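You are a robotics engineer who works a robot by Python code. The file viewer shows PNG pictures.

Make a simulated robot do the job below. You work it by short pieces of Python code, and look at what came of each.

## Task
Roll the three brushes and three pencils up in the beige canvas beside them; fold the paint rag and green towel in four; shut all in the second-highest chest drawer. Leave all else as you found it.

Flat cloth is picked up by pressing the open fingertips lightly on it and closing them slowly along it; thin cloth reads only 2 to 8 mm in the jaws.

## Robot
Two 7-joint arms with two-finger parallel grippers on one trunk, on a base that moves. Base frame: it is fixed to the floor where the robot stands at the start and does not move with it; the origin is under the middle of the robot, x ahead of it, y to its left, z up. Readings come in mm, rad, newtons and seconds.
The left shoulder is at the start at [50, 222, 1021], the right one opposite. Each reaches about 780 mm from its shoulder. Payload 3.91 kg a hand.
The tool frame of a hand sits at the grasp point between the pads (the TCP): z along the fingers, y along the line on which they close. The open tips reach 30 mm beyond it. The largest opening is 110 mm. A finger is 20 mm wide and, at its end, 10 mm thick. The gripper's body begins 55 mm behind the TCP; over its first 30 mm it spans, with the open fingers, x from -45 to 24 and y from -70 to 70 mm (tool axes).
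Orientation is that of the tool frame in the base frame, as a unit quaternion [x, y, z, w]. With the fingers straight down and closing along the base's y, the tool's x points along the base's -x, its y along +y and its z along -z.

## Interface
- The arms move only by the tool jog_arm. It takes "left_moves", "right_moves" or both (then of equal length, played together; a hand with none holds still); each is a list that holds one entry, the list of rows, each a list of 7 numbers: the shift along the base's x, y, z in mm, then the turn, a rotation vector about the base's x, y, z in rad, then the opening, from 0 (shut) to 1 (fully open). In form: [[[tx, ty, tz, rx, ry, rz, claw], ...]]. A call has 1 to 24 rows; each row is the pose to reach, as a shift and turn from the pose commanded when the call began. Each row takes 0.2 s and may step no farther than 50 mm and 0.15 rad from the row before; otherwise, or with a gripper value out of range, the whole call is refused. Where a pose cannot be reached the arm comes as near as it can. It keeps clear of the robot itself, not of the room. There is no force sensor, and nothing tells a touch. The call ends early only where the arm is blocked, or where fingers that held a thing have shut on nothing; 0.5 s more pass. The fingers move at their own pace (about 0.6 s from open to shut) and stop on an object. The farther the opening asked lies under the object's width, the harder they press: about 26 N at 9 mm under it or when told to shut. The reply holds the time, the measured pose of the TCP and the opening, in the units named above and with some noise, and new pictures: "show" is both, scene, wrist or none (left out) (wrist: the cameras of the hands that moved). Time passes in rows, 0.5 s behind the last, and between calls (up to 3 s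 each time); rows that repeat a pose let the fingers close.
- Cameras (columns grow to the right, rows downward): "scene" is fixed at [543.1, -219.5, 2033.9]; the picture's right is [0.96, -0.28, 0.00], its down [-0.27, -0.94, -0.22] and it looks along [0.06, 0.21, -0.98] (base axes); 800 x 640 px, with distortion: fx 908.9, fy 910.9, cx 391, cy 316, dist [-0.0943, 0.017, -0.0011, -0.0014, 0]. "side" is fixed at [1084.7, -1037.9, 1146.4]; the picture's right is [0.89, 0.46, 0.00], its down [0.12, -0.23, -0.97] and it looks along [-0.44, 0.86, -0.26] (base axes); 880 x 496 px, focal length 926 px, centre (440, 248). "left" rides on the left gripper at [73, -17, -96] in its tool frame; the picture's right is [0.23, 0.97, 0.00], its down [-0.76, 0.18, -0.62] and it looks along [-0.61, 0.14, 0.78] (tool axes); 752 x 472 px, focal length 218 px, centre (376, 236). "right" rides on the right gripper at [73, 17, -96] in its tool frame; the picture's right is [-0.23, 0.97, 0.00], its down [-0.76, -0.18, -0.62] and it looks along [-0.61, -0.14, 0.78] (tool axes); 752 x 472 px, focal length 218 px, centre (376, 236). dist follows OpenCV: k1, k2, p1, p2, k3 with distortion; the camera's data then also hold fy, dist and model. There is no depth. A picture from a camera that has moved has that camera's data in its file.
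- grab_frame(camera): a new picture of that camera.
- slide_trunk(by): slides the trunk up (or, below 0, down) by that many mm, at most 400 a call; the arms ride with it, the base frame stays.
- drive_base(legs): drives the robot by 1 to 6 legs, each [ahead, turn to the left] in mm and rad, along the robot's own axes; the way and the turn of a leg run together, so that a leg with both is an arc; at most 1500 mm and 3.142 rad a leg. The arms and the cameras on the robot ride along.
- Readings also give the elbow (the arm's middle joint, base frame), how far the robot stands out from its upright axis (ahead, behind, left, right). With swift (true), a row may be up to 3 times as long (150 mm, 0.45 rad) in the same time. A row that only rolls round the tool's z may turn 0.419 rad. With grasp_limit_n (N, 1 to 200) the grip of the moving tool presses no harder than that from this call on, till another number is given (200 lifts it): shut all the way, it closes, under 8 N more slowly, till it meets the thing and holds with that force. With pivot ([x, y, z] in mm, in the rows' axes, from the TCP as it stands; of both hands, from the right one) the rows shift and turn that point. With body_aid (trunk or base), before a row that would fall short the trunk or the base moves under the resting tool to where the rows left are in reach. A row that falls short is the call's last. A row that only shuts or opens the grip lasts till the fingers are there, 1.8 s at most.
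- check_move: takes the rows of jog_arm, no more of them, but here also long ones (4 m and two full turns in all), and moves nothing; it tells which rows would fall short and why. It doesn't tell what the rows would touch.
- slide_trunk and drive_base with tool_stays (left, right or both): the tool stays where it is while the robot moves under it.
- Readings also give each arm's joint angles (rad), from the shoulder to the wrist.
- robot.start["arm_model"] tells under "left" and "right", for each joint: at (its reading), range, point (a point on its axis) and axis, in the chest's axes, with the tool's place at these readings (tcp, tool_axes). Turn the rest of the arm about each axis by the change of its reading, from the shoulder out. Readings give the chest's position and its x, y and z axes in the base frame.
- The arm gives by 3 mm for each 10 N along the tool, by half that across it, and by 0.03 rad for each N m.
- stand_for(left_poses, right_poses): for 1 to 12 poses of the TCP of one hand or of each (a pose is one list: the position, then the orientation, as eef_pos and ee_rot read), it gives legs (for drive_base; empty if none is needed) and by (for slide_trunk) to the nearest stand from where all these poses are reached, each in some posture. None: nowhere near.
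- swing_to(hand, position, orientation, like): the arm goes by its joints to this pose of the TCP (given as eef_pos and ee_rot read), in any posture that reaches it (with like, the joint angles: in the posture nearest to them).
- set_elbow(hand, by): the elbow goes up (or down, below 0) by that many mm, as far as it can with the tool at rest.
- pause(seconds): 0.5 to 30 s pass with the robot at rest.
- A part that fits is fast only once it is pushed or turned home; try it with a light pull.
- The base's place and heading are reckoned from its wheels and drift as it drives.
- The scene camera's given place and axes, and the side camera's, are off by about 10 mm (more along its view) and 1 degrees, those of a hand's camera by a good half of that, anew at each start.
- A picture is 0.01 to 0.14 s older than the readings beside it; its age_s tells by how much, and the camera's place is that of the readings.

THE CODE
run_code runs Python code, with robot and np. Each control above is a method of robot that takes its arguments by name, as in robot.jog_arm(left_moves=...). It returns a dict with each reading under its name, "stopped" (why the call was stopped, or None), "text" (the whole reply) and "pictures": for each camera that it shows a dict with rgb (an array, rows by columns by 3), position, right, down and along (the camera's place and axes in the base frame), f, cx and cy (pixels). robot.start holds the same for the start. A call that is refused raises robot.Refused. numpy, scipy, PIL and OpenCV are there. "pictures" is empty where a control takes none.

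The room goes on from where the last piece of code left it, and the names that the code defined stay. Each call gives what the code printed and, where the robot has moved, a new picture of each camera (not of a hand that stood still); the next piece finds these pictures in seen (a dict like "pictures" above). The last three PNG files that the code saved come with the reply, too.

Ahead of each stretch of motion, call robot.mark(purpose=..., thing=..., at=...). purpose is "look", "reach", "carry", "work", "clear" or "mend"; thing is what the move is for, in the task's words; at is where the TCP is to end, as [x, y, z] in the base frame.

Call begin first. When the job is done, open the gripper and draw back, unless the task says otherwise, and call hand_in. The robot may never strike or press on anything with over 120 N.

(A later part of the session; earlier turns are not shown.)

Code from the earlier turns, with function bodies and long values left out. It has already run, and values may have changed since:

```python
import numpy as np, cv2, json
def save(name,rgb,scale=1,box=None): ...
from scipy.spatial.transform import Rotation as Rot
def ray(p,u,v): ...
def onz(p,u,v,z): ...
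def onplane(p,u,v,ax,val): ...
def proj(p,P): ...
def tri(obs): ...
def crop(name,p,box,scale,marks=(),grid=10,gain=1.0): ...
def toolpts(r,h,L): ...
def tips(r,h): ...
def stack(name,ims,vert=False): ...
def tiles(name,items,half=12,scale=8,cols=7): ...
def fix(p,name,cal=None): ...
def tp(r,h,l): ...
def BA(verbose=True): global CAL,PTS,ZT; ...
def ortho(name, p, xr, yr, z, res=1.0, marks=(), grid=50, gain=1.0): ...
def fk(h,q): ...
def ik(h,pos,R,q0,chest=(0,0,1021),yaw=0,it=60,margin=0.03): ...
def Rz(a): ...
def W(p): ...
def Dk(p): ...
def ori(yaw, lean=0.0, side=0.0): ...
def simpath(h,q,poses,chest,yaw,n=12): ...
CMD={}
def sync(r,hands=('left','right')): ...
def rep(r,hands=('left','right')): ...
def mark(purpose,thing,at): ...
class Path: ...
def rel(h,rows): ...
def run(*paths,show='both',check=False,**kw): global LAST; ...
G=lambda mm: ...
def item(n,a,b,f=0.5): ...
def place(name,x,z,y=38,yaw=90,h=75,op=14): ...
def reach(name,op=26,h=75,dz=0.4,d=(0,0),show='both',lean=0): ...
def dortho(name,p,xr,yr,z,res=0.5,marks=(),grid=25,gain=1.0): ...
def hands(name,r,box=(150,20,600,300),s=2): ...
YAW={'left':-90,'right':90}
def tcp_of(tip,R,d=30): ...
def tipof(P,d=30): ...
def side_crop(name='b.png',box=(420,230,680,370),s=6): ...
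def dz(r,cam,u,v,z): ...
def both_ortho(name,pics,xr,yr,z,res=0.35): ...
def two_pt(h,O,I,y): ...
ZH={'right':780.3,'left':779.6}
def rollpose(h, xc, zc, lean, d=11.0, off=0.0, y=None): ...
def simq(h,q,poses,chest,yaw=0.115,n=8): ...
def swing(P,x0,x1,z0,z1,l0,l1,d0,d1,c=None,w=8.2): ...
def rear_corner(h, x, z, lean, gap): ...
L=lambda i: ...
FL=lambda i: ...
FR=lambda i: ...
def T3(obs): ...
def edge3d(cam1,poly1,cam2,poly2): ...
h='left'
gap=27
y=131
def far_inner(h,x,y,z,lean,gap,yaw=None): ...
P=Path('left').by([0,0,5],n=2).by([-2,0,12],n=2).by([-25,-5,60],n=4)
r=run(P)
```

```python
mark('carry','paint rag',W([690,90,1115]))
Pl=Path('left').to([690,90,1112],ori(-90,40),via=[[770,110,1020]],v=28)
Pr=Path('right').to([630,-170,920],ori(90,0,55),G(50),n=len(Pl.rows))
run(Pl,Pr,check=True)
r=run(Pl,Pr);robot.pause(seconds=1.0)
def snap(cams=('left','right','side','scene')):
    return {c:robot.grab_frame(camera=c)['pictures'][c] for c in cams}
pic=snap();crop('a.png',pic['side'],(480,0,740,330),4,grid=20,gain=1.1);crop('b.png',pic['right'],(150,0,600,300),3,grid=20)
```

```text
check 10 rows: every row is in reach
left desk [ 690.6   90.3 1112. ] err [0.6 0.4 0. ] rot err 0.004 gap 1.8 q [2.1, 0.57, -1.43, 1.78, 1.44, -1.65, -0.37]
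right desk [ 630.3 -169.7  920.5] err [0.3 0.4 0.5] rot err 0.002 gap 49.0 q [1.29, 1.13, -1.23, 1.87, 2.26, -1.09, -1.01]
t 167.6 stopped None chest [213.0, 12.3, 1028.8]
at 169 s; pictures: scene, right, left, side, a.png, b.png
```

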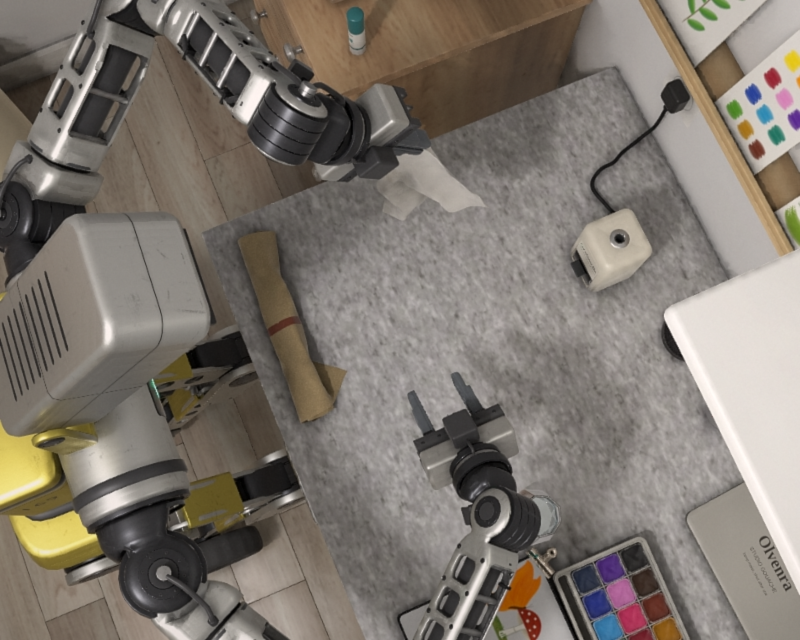

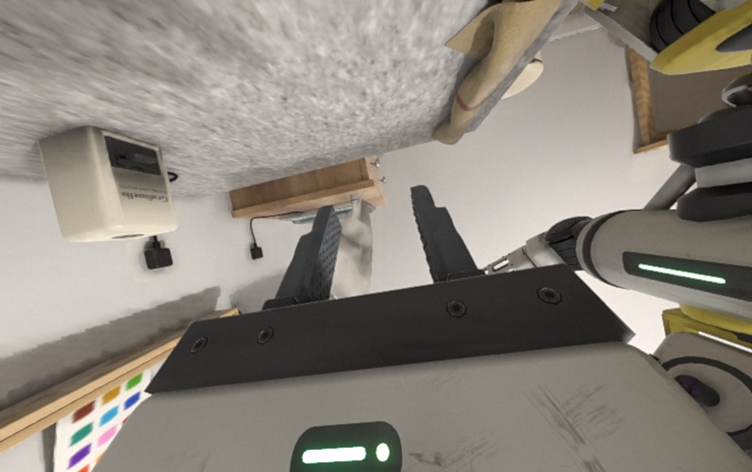

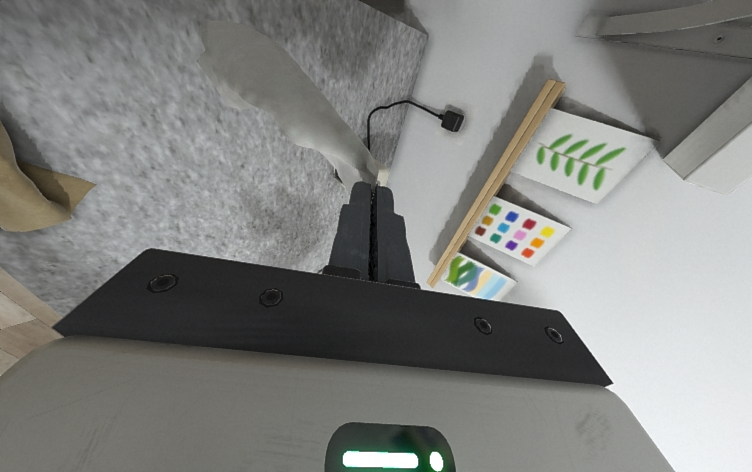

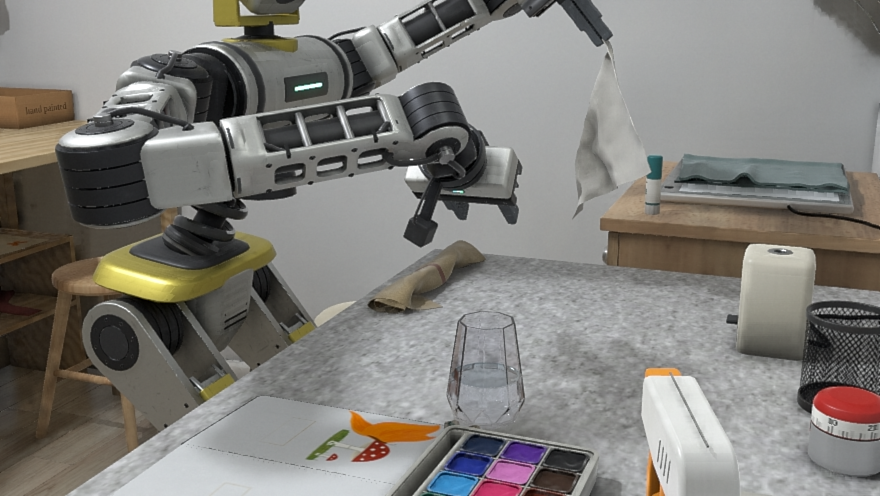

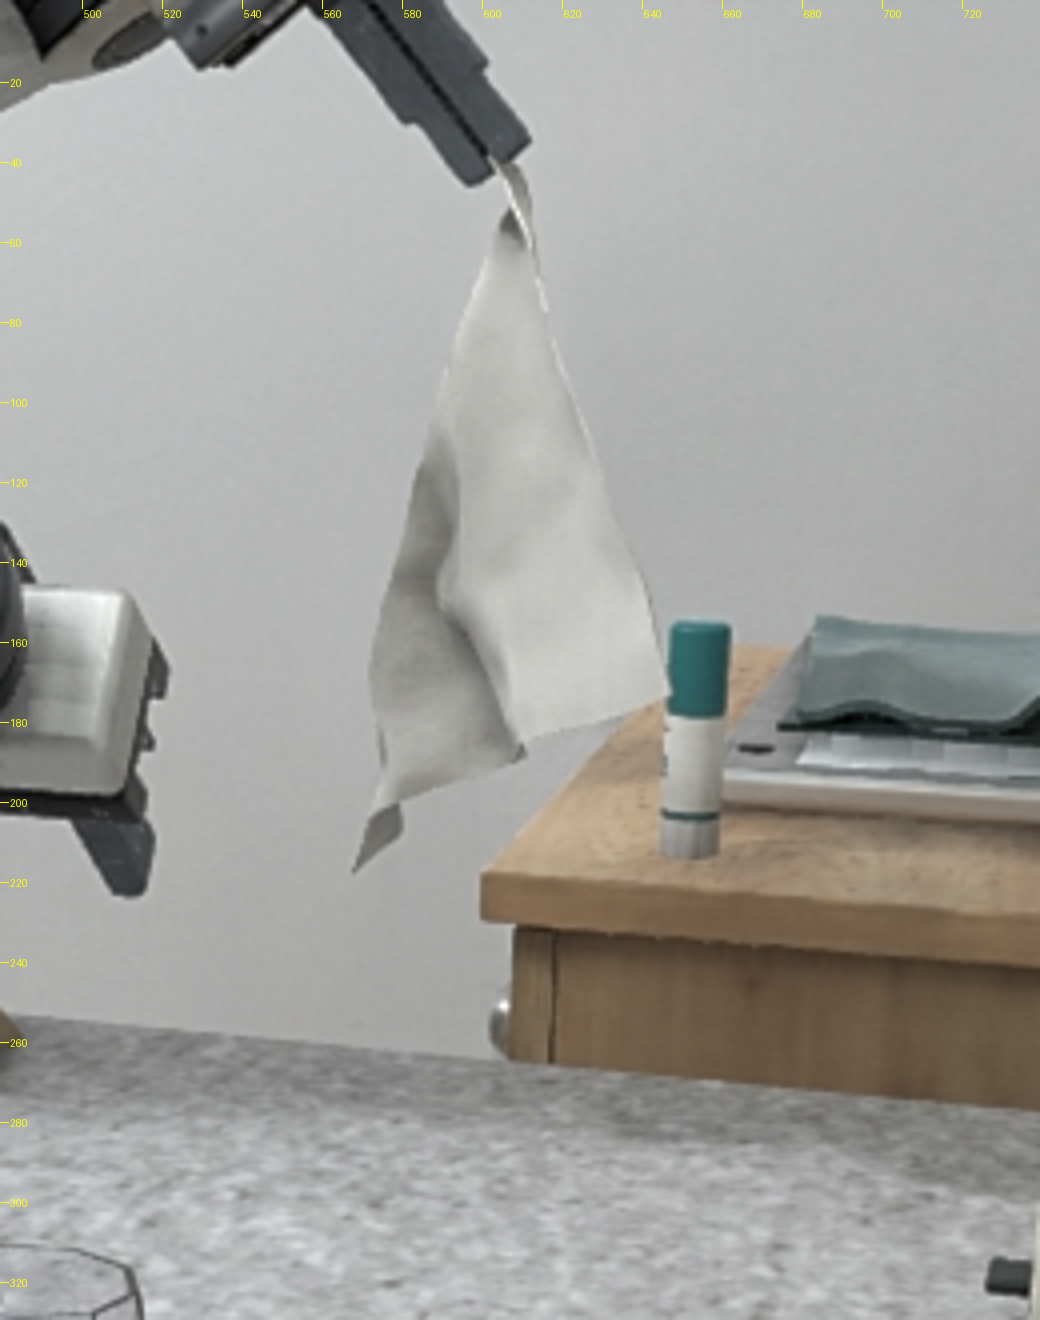

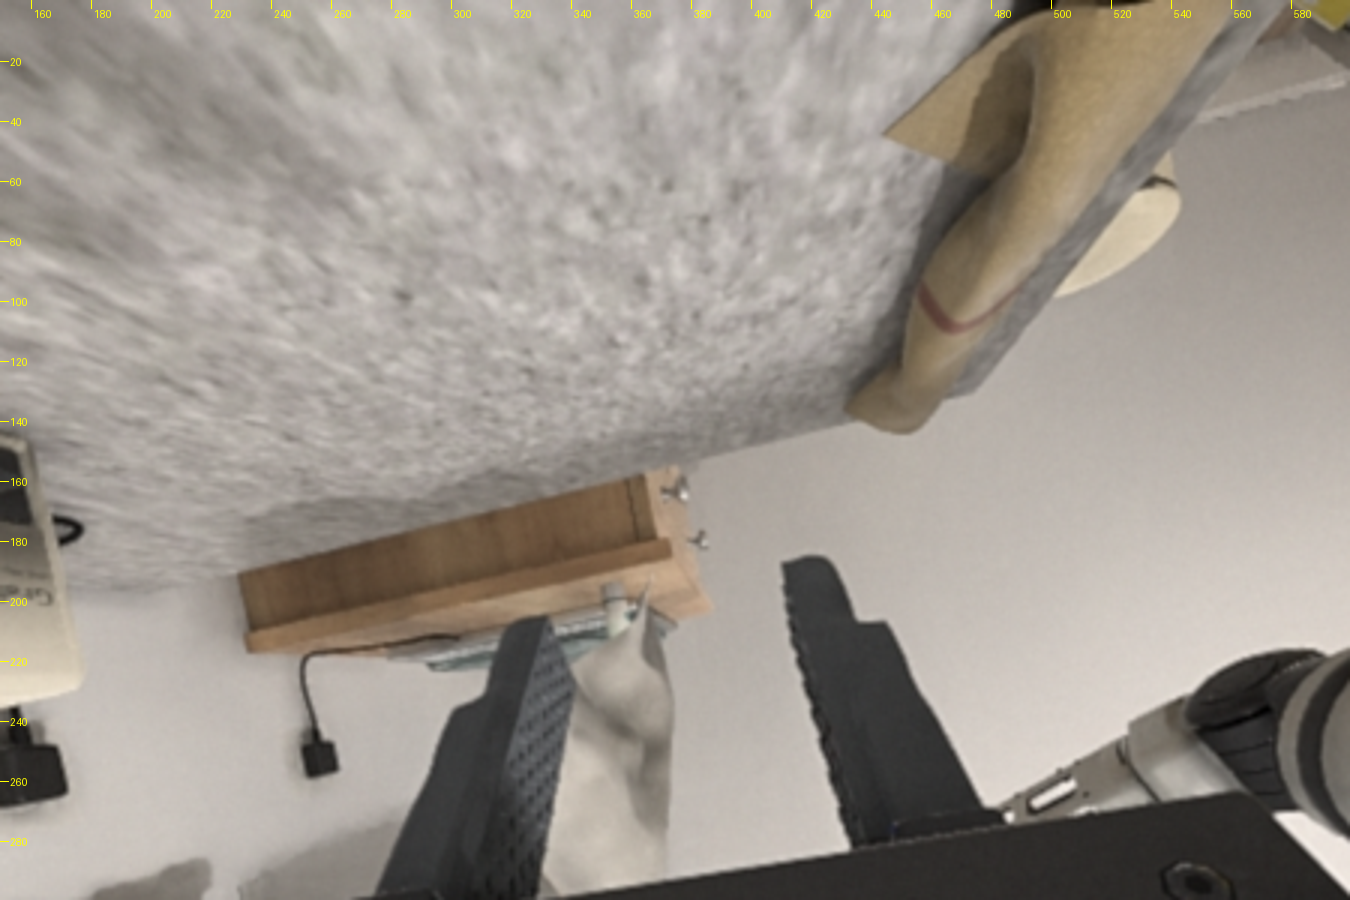

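```python
pic=snap();scn=fix(pic['scene'],'scene');sdn=fix(pic['side'],'side')
stack('a.png',[crop(None,pic['scene'],(365,125,505,235),6,grid=10,gain=1.2),crop(None,pic['side'],(555,100,665,225),6,grid=10,gain=1.0)])
print('B',*T3([(scn,485.5,205.5),(sdn,647,173.3)]))
print('C',*T3([(scn,383,212),(sdn,567.3,217.8)]))
print('tip',tipof(Path('left')))
```

```text
B [781.7  40.4 927.9] [1.3, 1.3]
C [665.3 110.9 845.2] [2.6, 2.6]
tip [ 709.3   90.  1089. ]
at 169 s; pictures: a.png
```

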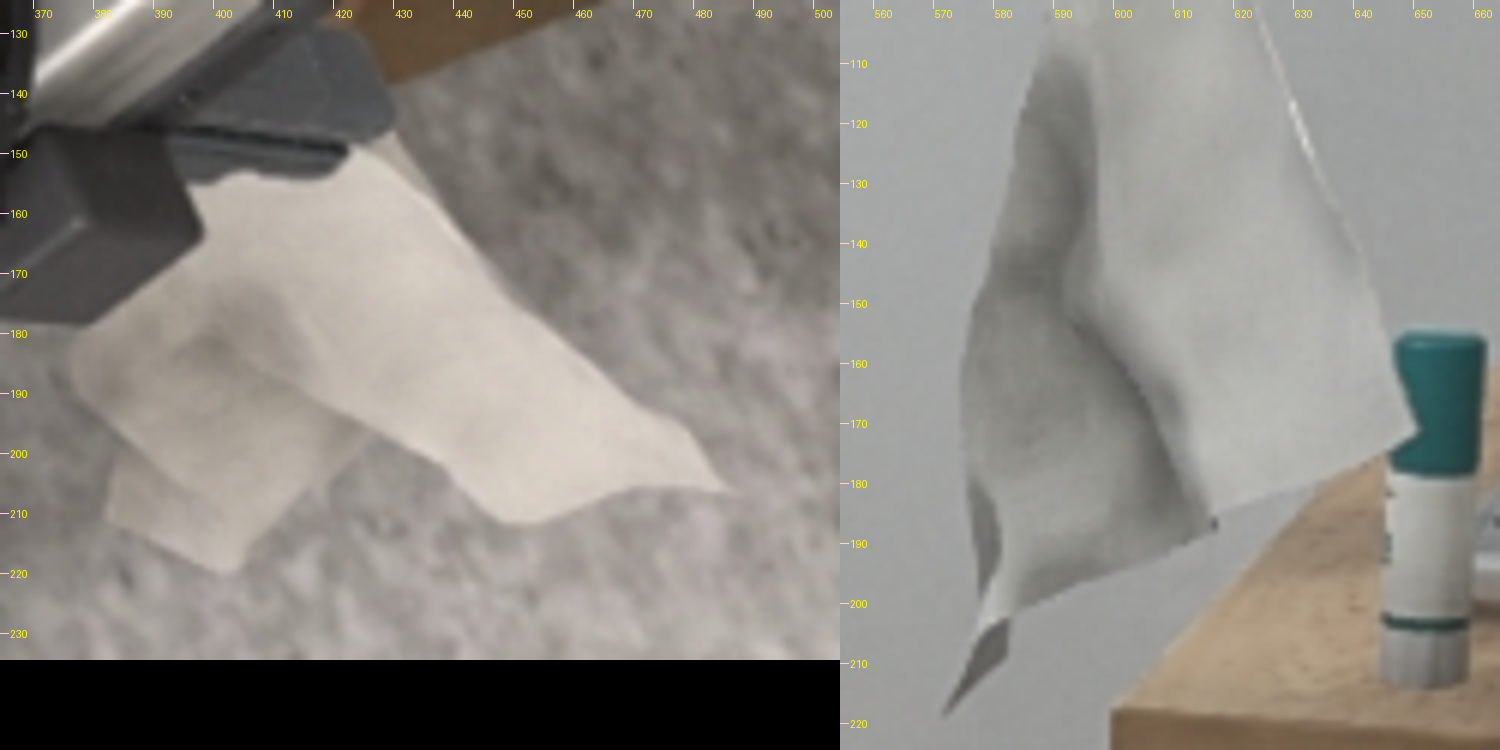

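```python
mark('carry','paint rag',W([643,113,1112]))
Rl=Rz(np.radians(-68))*ori(-90,40)
P=Path('left').to(tcp_of([650,95,1089],Rl),Rl,w=0.11,ease=True)
r=run(P,show=None);robot.pause(seconds=2.0)
pic=snap();scn=fix(pic['scene'],'scene');sdn=fix(pic['side'],'side');rn=fix(pic['right'],'right')
Bg=W([630,7,930])
print(proj(scn,Bg),proj(sdn,Bg),proj(rn,Bg))
stack('a.png',[crop(None,pic['scene'],(320,150,460,290),5,grid=10,gain=1.2),crop(None,pic['side'],(500,30,640,230),4,grid=10,gain=1.0)])
crop('b.png',pic['right'],(300,160,460,300),7,grid=10)
```

```text
left desk [ 642.9  113.5 1112.3] err [0.1 0.6 0.3] rot err 0.003 gap 1.8 q [1.82, 0.86, -1.11, 1.76, 1.99, -1.47, -1.68]
t 172.4 stopped None chest [213.0, 12.3, 1029.5]
[387.4 273.2] [525.9 168.7] [391.8 234.6]
at 175 s; pictures: scene, left, side, a.png, b.png
```

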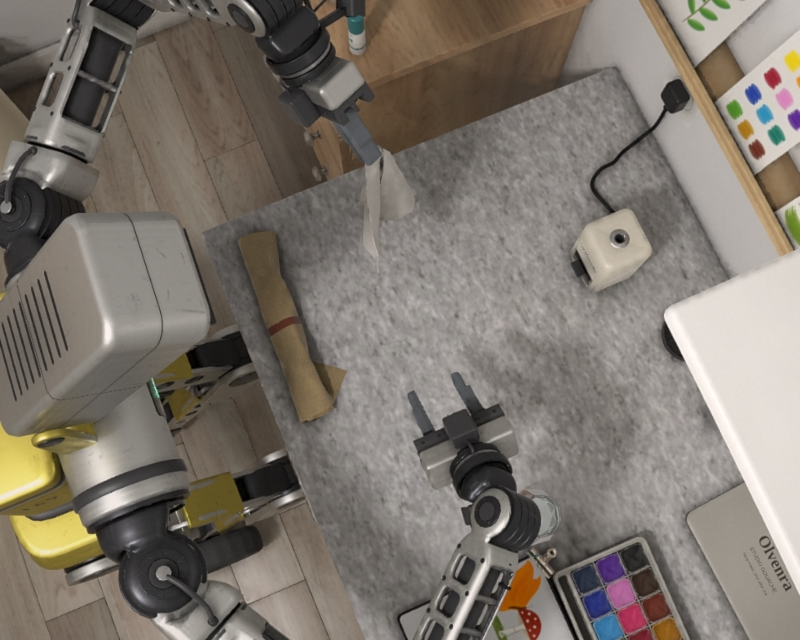

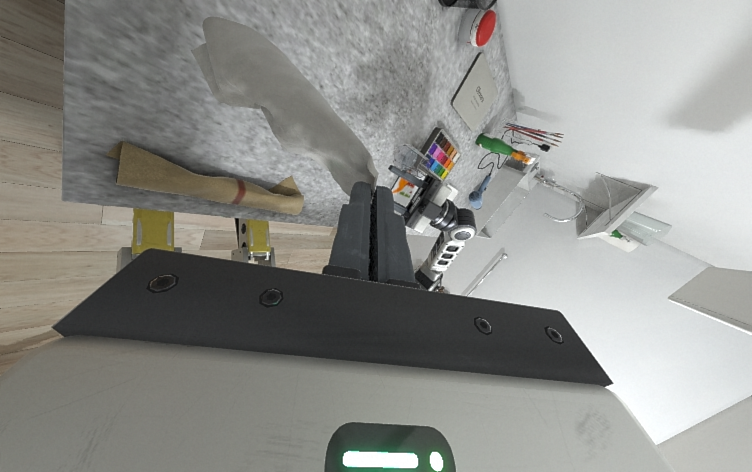

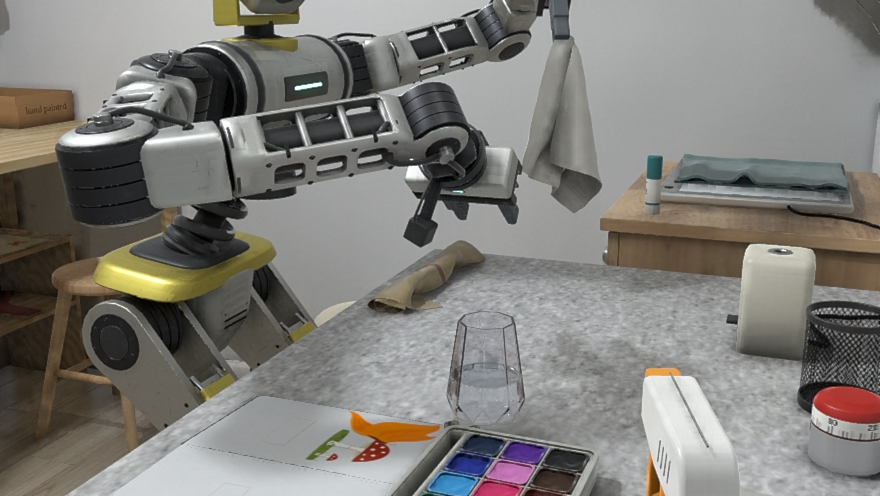

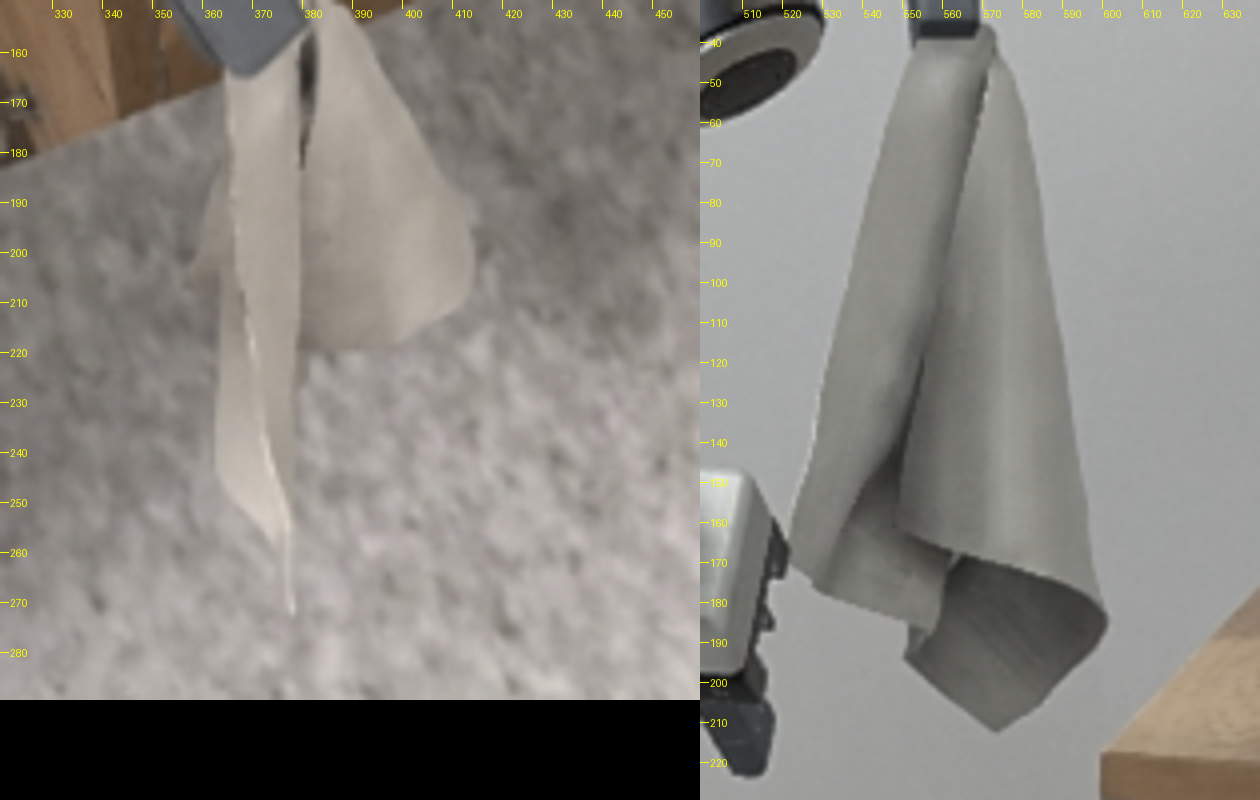

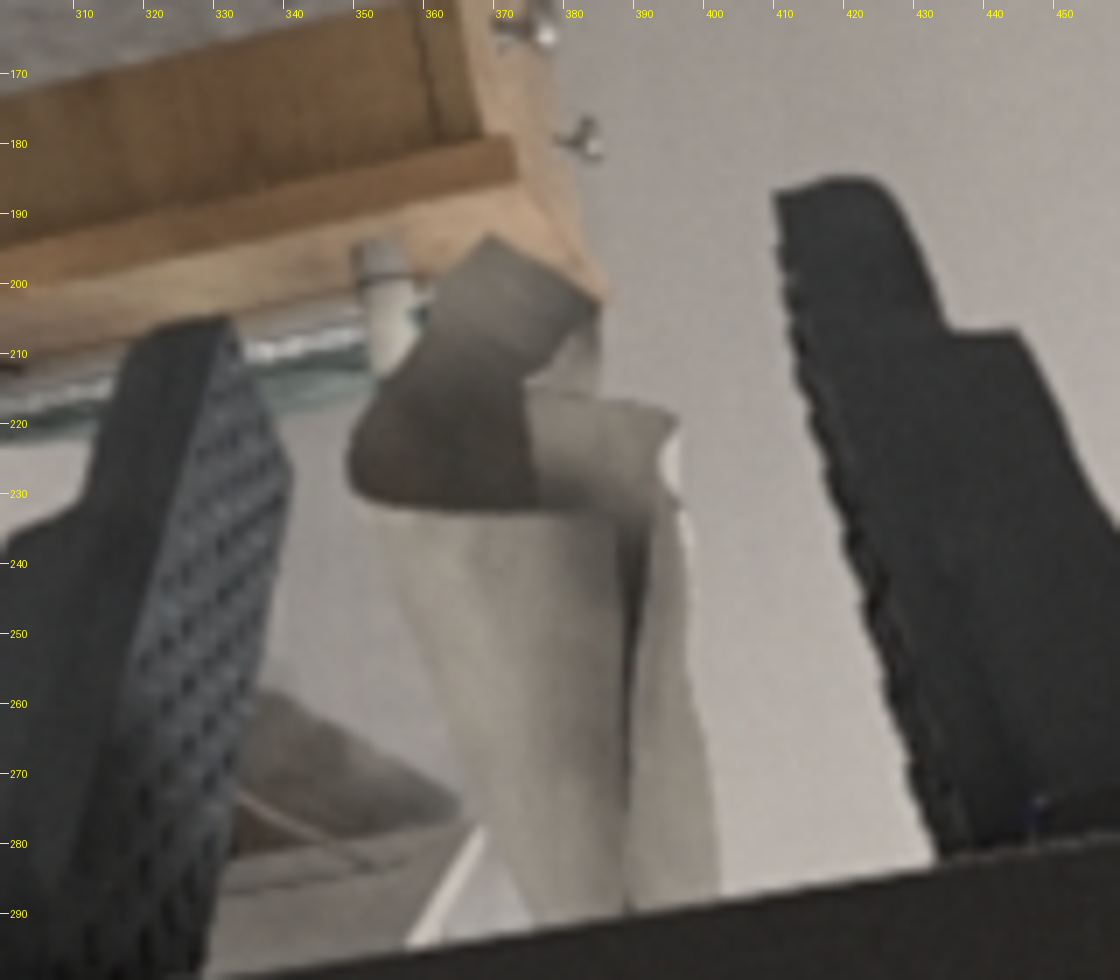

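```python
Bp,e=T3([(scn,378,272.7),(sdn,521.7,171),(rn,395.7,231.7)]);print('B',Bp,e)
print('D',*T3([(sdn,549.3,162.5),(rn,381,232.5)]))
print('bend',*T3([(scn,362.7,245),(sdn,528,177),(rn,396.5,219)]))
print('C',*T3([(sdn,573.5,212.3),(rn,369.7,193)]))
Rr=ori(90,0,55);tz=Dk(Rr.apply([0,0,1]));print(tz)
tipt=Bp+np.array([0,13,5])+tz*9
print(tipt)
mark('reach','paint rag',W(tcp_of(tipt,Rr)))
P=Path('right').to(tcp_of(tipt-tz*45,Rr),Rr,G(40),n=5).to(tcp_of(tipt,Rr),n=4).hold(1)
r=run(P);pic=snap(('side','scene'))
stack('a.png',[crop(None,pic['scene'],(330,210,450,330),6,grid=10,gain=1.2),crop(None,pic['side'],(470,100,610,230),5.5,grid=10,gain=1.0)])
crop('b.png',r['pictures']['right'],(280,150,480,300),6,grid=10)
```

```text
B [622.2  13.1 926.3] [2.6, 1.0, 2.4]
D [648.3  61.5 928.2] [2.4, 2.4]
bend [619.   59.6 909.4] [1.4, 0.6, 1.9]
C [664.4 141.1 847.1] [0.9, 0.9]
[ 0.   0.8 -0.6]
[622.2  33.5 926.2]
right desk [621.4   9.4 943.5] err [-0.9  0.4  0.1] rot err 0.006 gap 38.9 q [1.46, 0.68, -1.36, 1.91, 1.93, -0.84, -0.48]
t 176.8 stopped None chest [212.9, 12.2, 1028.4]
at 177 s; pictures: scene, right, side, a.png, b.png
```

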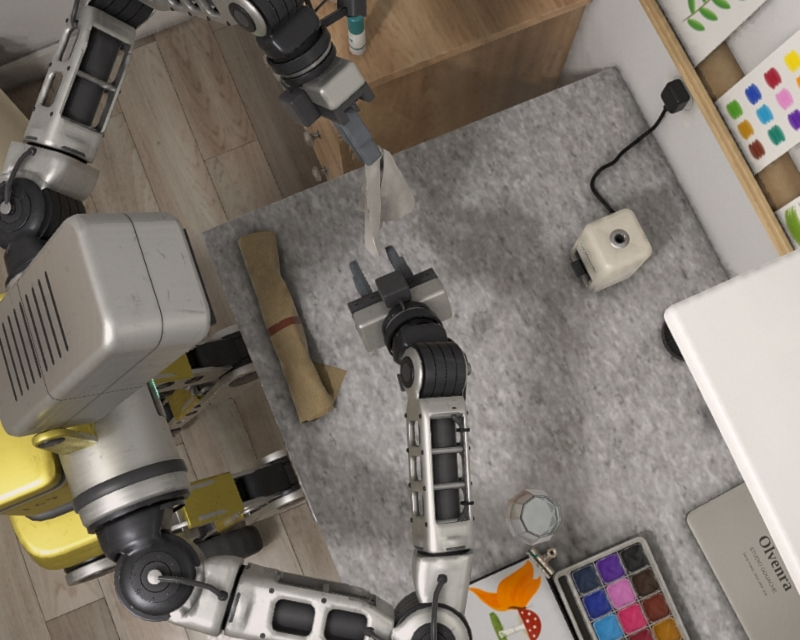

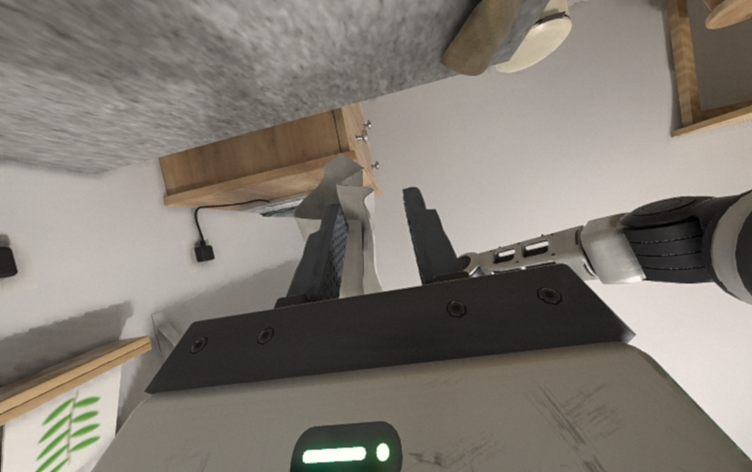

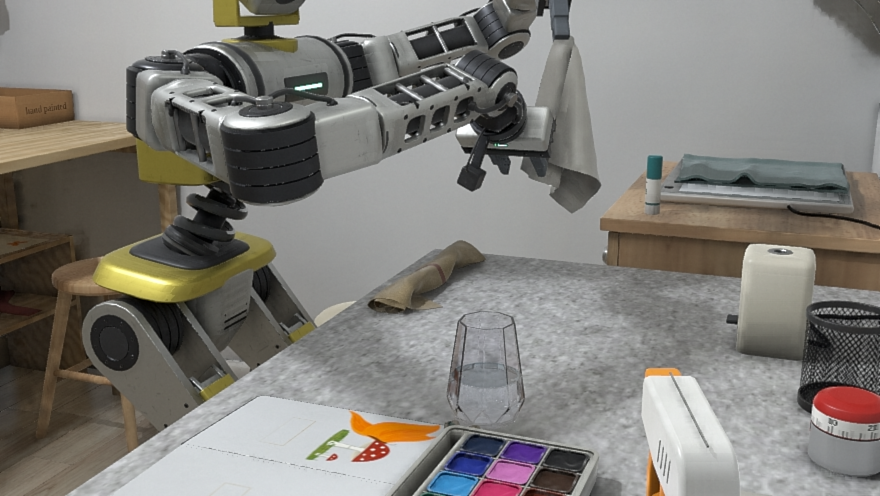

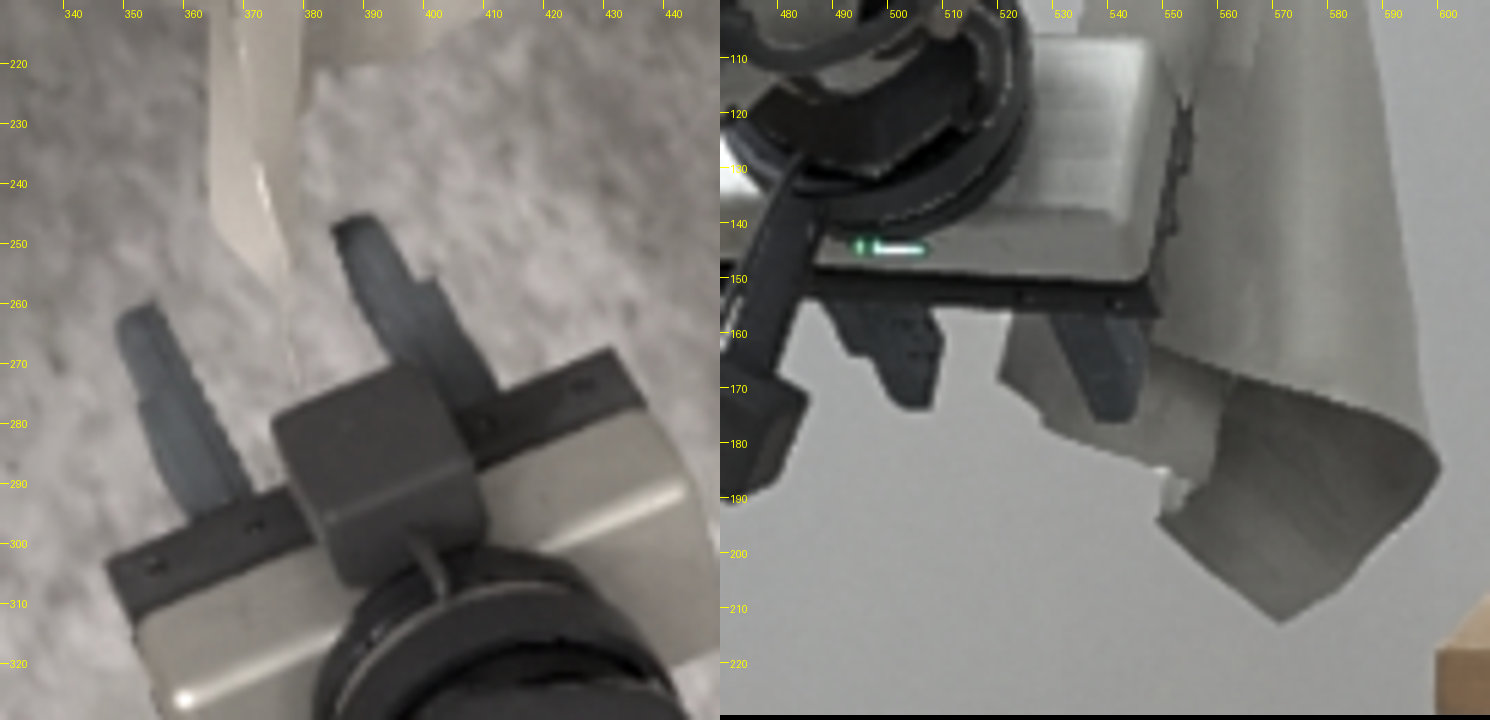

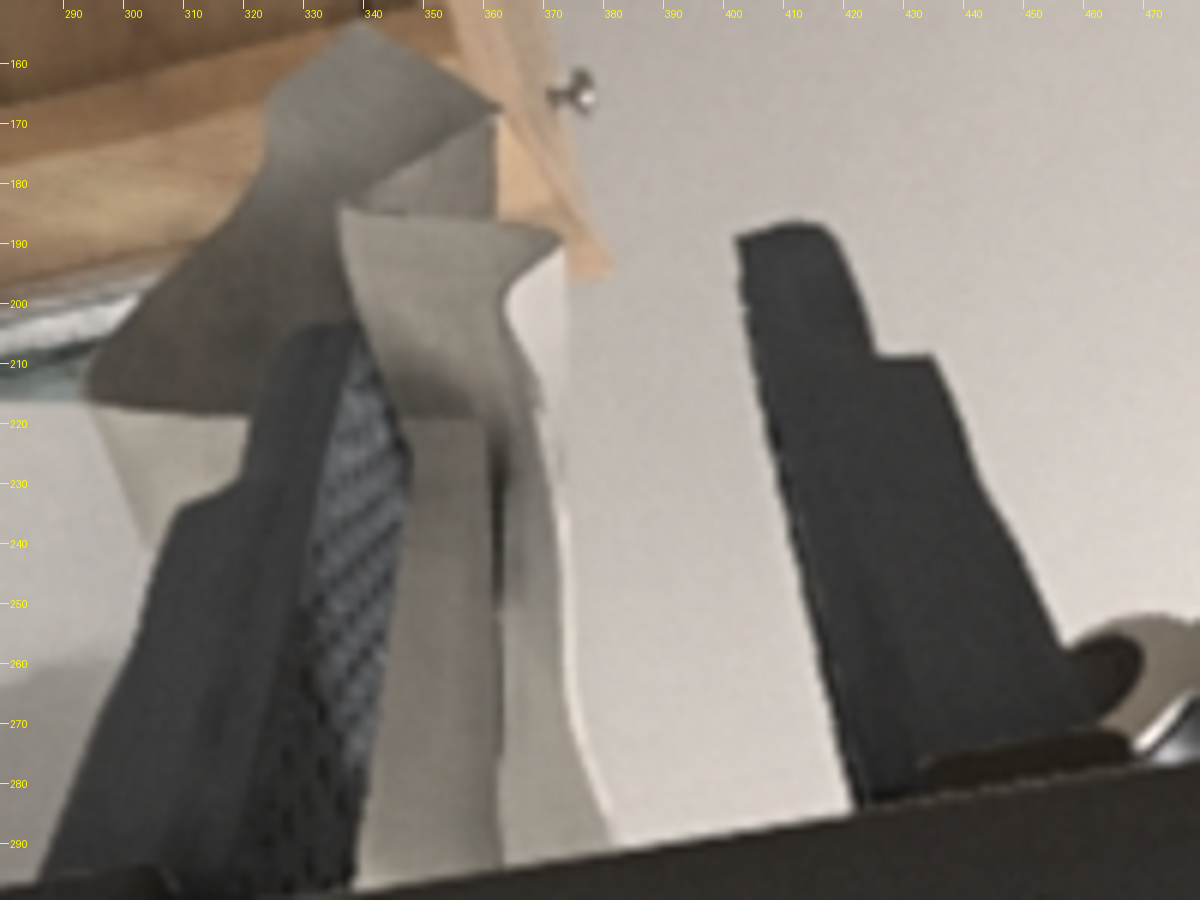

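```python
r=run(Path('right').hold(1,0).hold(1),show=None)
tl0=tipof(Path('left'));tr0=tipof(Path('right'));print(np.linalg.norm(tl0-tr0))
tl1=np.array([610,88,975.]);tr1=np.array([610,-84,975.])
Pl=Path('left');Pr=Path('right');Rl0,Rr0=Pl.R,Pr.R;Rl1=ori(-90,10,-20);Rr1=ori(90,10,15)
def slerp(R0,R1,f): return Rot.from_rotvec((R1*R0.inv()).as_rotvec()*f)*R0
N=12
for k in range(1,N+1):
    f=k/N;mid=(tl0+tr0)/2*(1-f)+(tl1+tr1)/2*f;d=(tl0-tr0)*(1-f)+(tl1-tr1)*f
    d*= (172-14*np.sin(np.pi*f))/np.linalg.norm(d)
    Ra,Rb=slerp(Rl0,Rl1,f),slerp(Rr0,Rr1,f)
    Pl.to(tcp_of(mid+d/2,Ra),Ra,w=0.149);Pr.to(tcp_of(mid-d/2,Rb),Rb,w=0.149)
print(len(Pl.rows),len(Pr.rows))
mark('work','paint rag',W(Pl.p))
run(Pl,Pr,check=True)
r=run(Pl,Pr);g=side_crop(box=(420,60,660,320),s=4.5);hands('a.png',r,(130,0,620,300))
```

```text
right desk [622.2   9.4 943.5] err [-0.1  0.5  0.1] rot err 0.006 gap 2.2 q [1.46, 0.67, -1.36, 1.91, 1.93, -0.84, -0.48]
t 179.2 stopped None chest [213.0, 12.3, 1028.4]
176.25248658384245
12 12
check 12 rows: every row is in reach
left desk [ 604.7   97.5 1002.7] err [-0.  -0.6 -0.1] rot err 0.005 gap 2.2 q [1.86, 0.84, -1.38, 2.02, 1.88, -1.46, -0.3]
right desk [ 604.7  -91.  1003.5] err [-0.2  0.6 -0. ] rot err 0.003 gap 2.2 q [1.93, 0.68, -1.45, 1.96, 1.86, -1.48, -0.22]
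t 182.0 stopped None chest [213.0, 12.3, 1029.4]
at 182 s; pictures: scene, right, left, side, b.png, a.png
```

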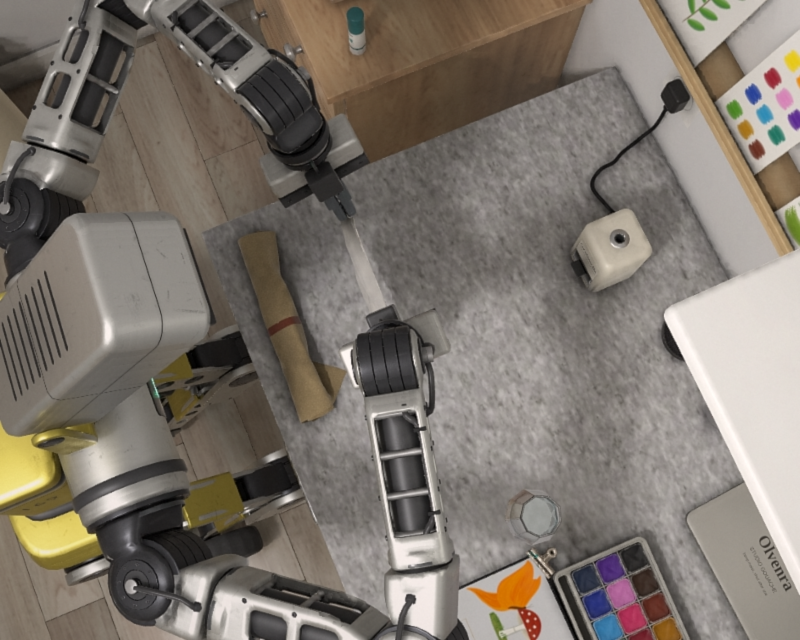

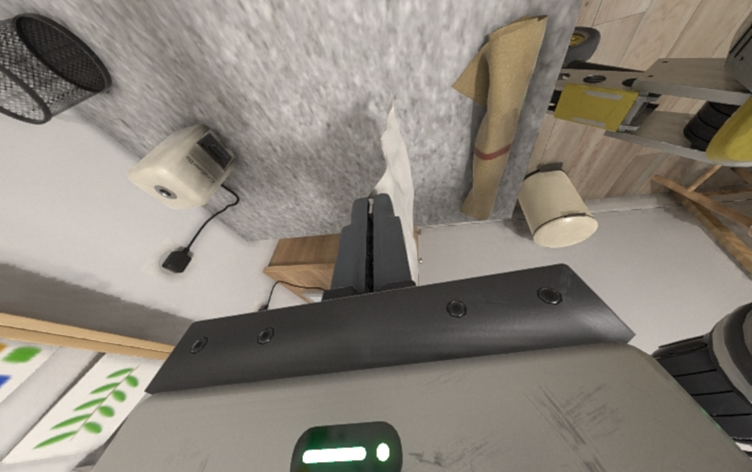

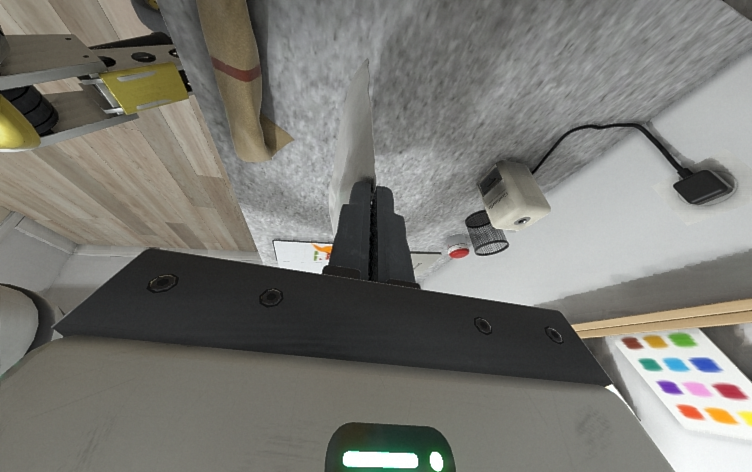

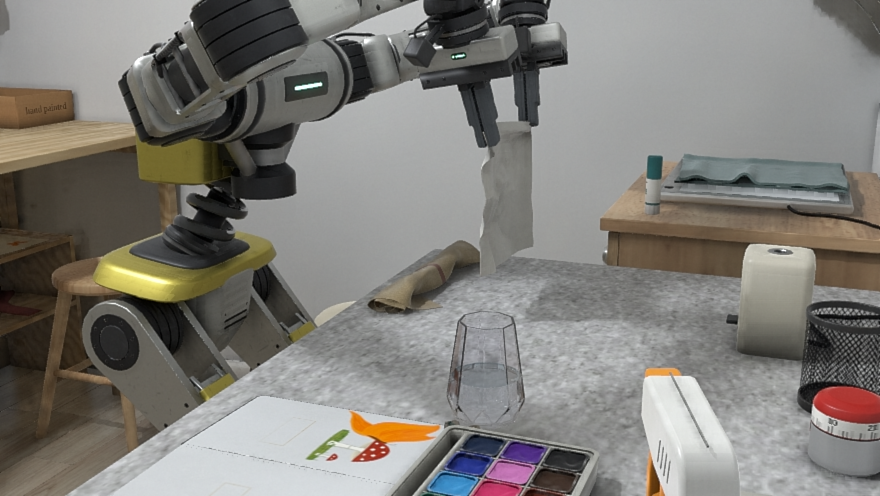

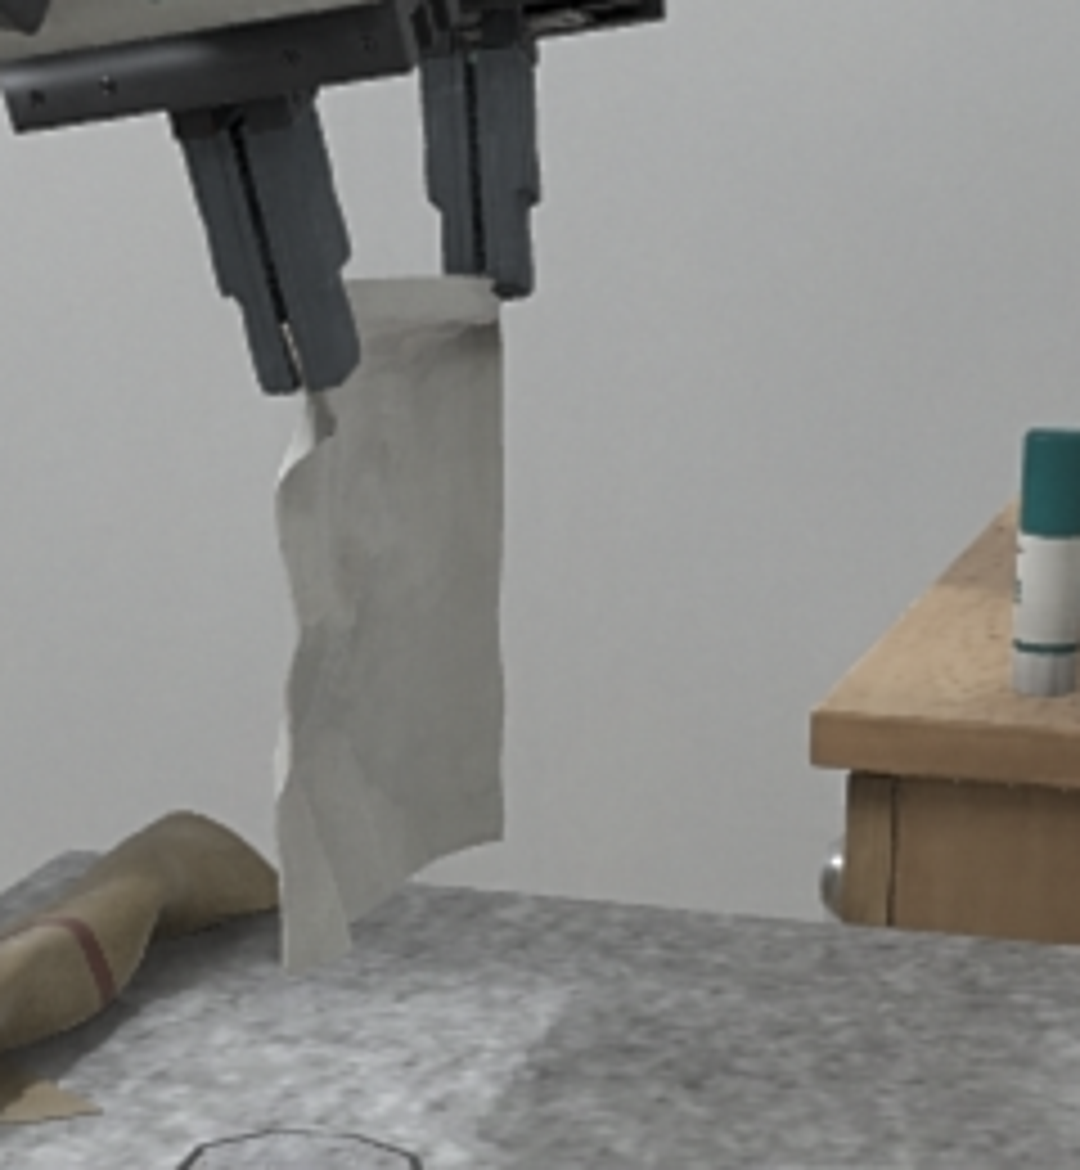

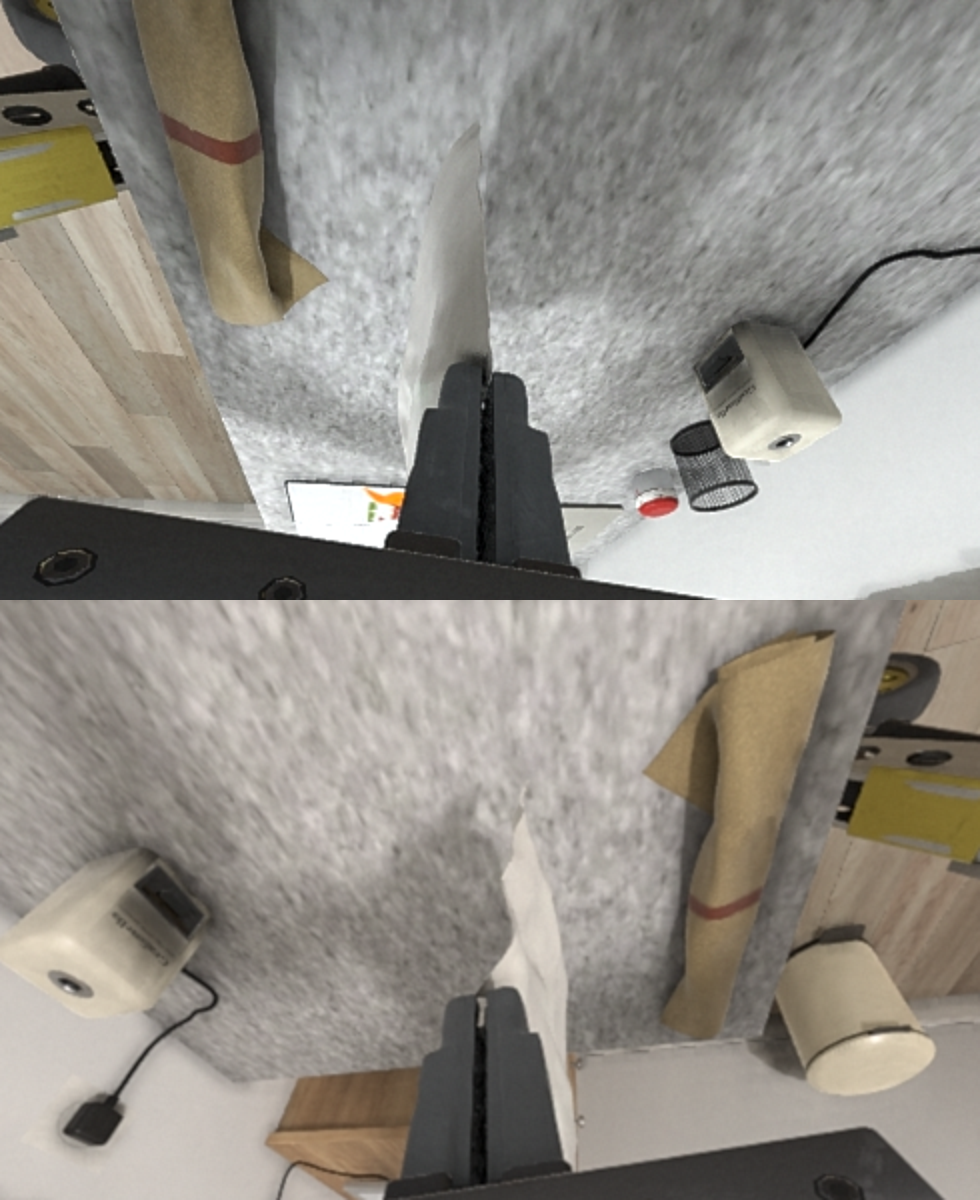

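```python
import inspect
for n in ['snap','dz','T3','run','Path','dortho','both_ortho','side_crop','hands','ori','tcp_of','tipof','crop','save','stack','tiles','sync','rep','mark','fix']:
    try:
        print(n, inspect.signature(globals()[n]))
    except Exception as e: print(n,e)
print(CMD)
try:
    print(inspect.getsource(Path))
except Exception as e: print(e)
```

```text
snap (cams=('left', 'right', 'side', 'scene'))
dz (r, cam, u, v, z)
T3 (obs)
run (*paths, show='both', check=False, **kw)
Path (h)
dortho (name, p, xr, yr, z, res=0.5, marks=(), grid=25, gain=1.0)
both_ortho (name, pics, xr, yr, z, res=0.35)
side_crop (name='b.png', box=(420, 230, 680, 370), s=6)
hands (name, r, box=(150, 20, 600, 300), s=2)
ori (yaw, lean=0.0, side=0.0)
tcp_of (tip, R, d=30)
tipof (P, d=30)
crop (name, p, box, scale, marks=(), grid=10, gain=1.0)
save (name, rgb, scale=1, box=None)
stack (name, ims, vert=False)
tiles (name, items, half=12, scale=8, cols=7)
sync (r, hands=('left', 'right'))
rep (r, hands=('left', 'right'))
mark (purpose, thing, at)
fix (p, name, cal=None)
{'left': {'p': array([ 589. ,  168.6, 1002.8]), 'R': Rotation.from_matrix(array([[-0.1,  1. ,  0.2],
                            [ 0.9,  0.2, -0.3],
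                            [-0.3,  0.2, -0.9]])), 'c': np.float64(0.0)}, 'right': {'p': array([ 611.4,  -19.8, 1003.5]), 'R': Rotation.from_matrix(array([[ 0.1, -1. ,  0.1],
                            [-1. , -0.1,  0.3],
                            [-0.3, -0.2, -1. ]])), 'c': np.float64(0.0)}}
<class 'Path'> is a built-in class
at 182 s; pictures: none, as the robot has not moved
```

```python
S=snap()
print(type(S), S.keys() if hasattr(S,'keys') else None)
save('a.png',S['side']['rgb'],2)
save('b.png',S['scene']['rgb'],2)
stack('c.png',[S['left']['rgb'],S['right']['rgb']])
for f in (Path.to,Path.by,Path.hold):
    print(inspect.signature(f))
print(T3.__doc__)
import dis
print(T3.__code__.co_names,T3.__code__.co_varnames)
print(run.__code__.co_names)
```

```text
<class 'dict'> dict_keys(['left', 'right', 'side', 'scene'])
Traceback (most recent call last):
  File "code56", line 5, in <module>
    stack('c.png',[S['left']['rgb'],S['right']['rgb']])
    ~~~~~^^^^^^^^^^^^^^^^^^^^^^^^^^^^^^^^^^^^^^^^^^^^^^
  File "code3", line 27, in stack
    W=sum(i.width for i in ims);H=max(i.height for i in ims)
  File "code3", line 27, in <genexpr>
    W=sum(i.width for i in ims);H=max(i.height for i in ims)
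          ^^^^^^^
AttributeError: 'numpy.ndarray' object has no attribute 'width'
at 183 s; pictures: a.png, b.png
```

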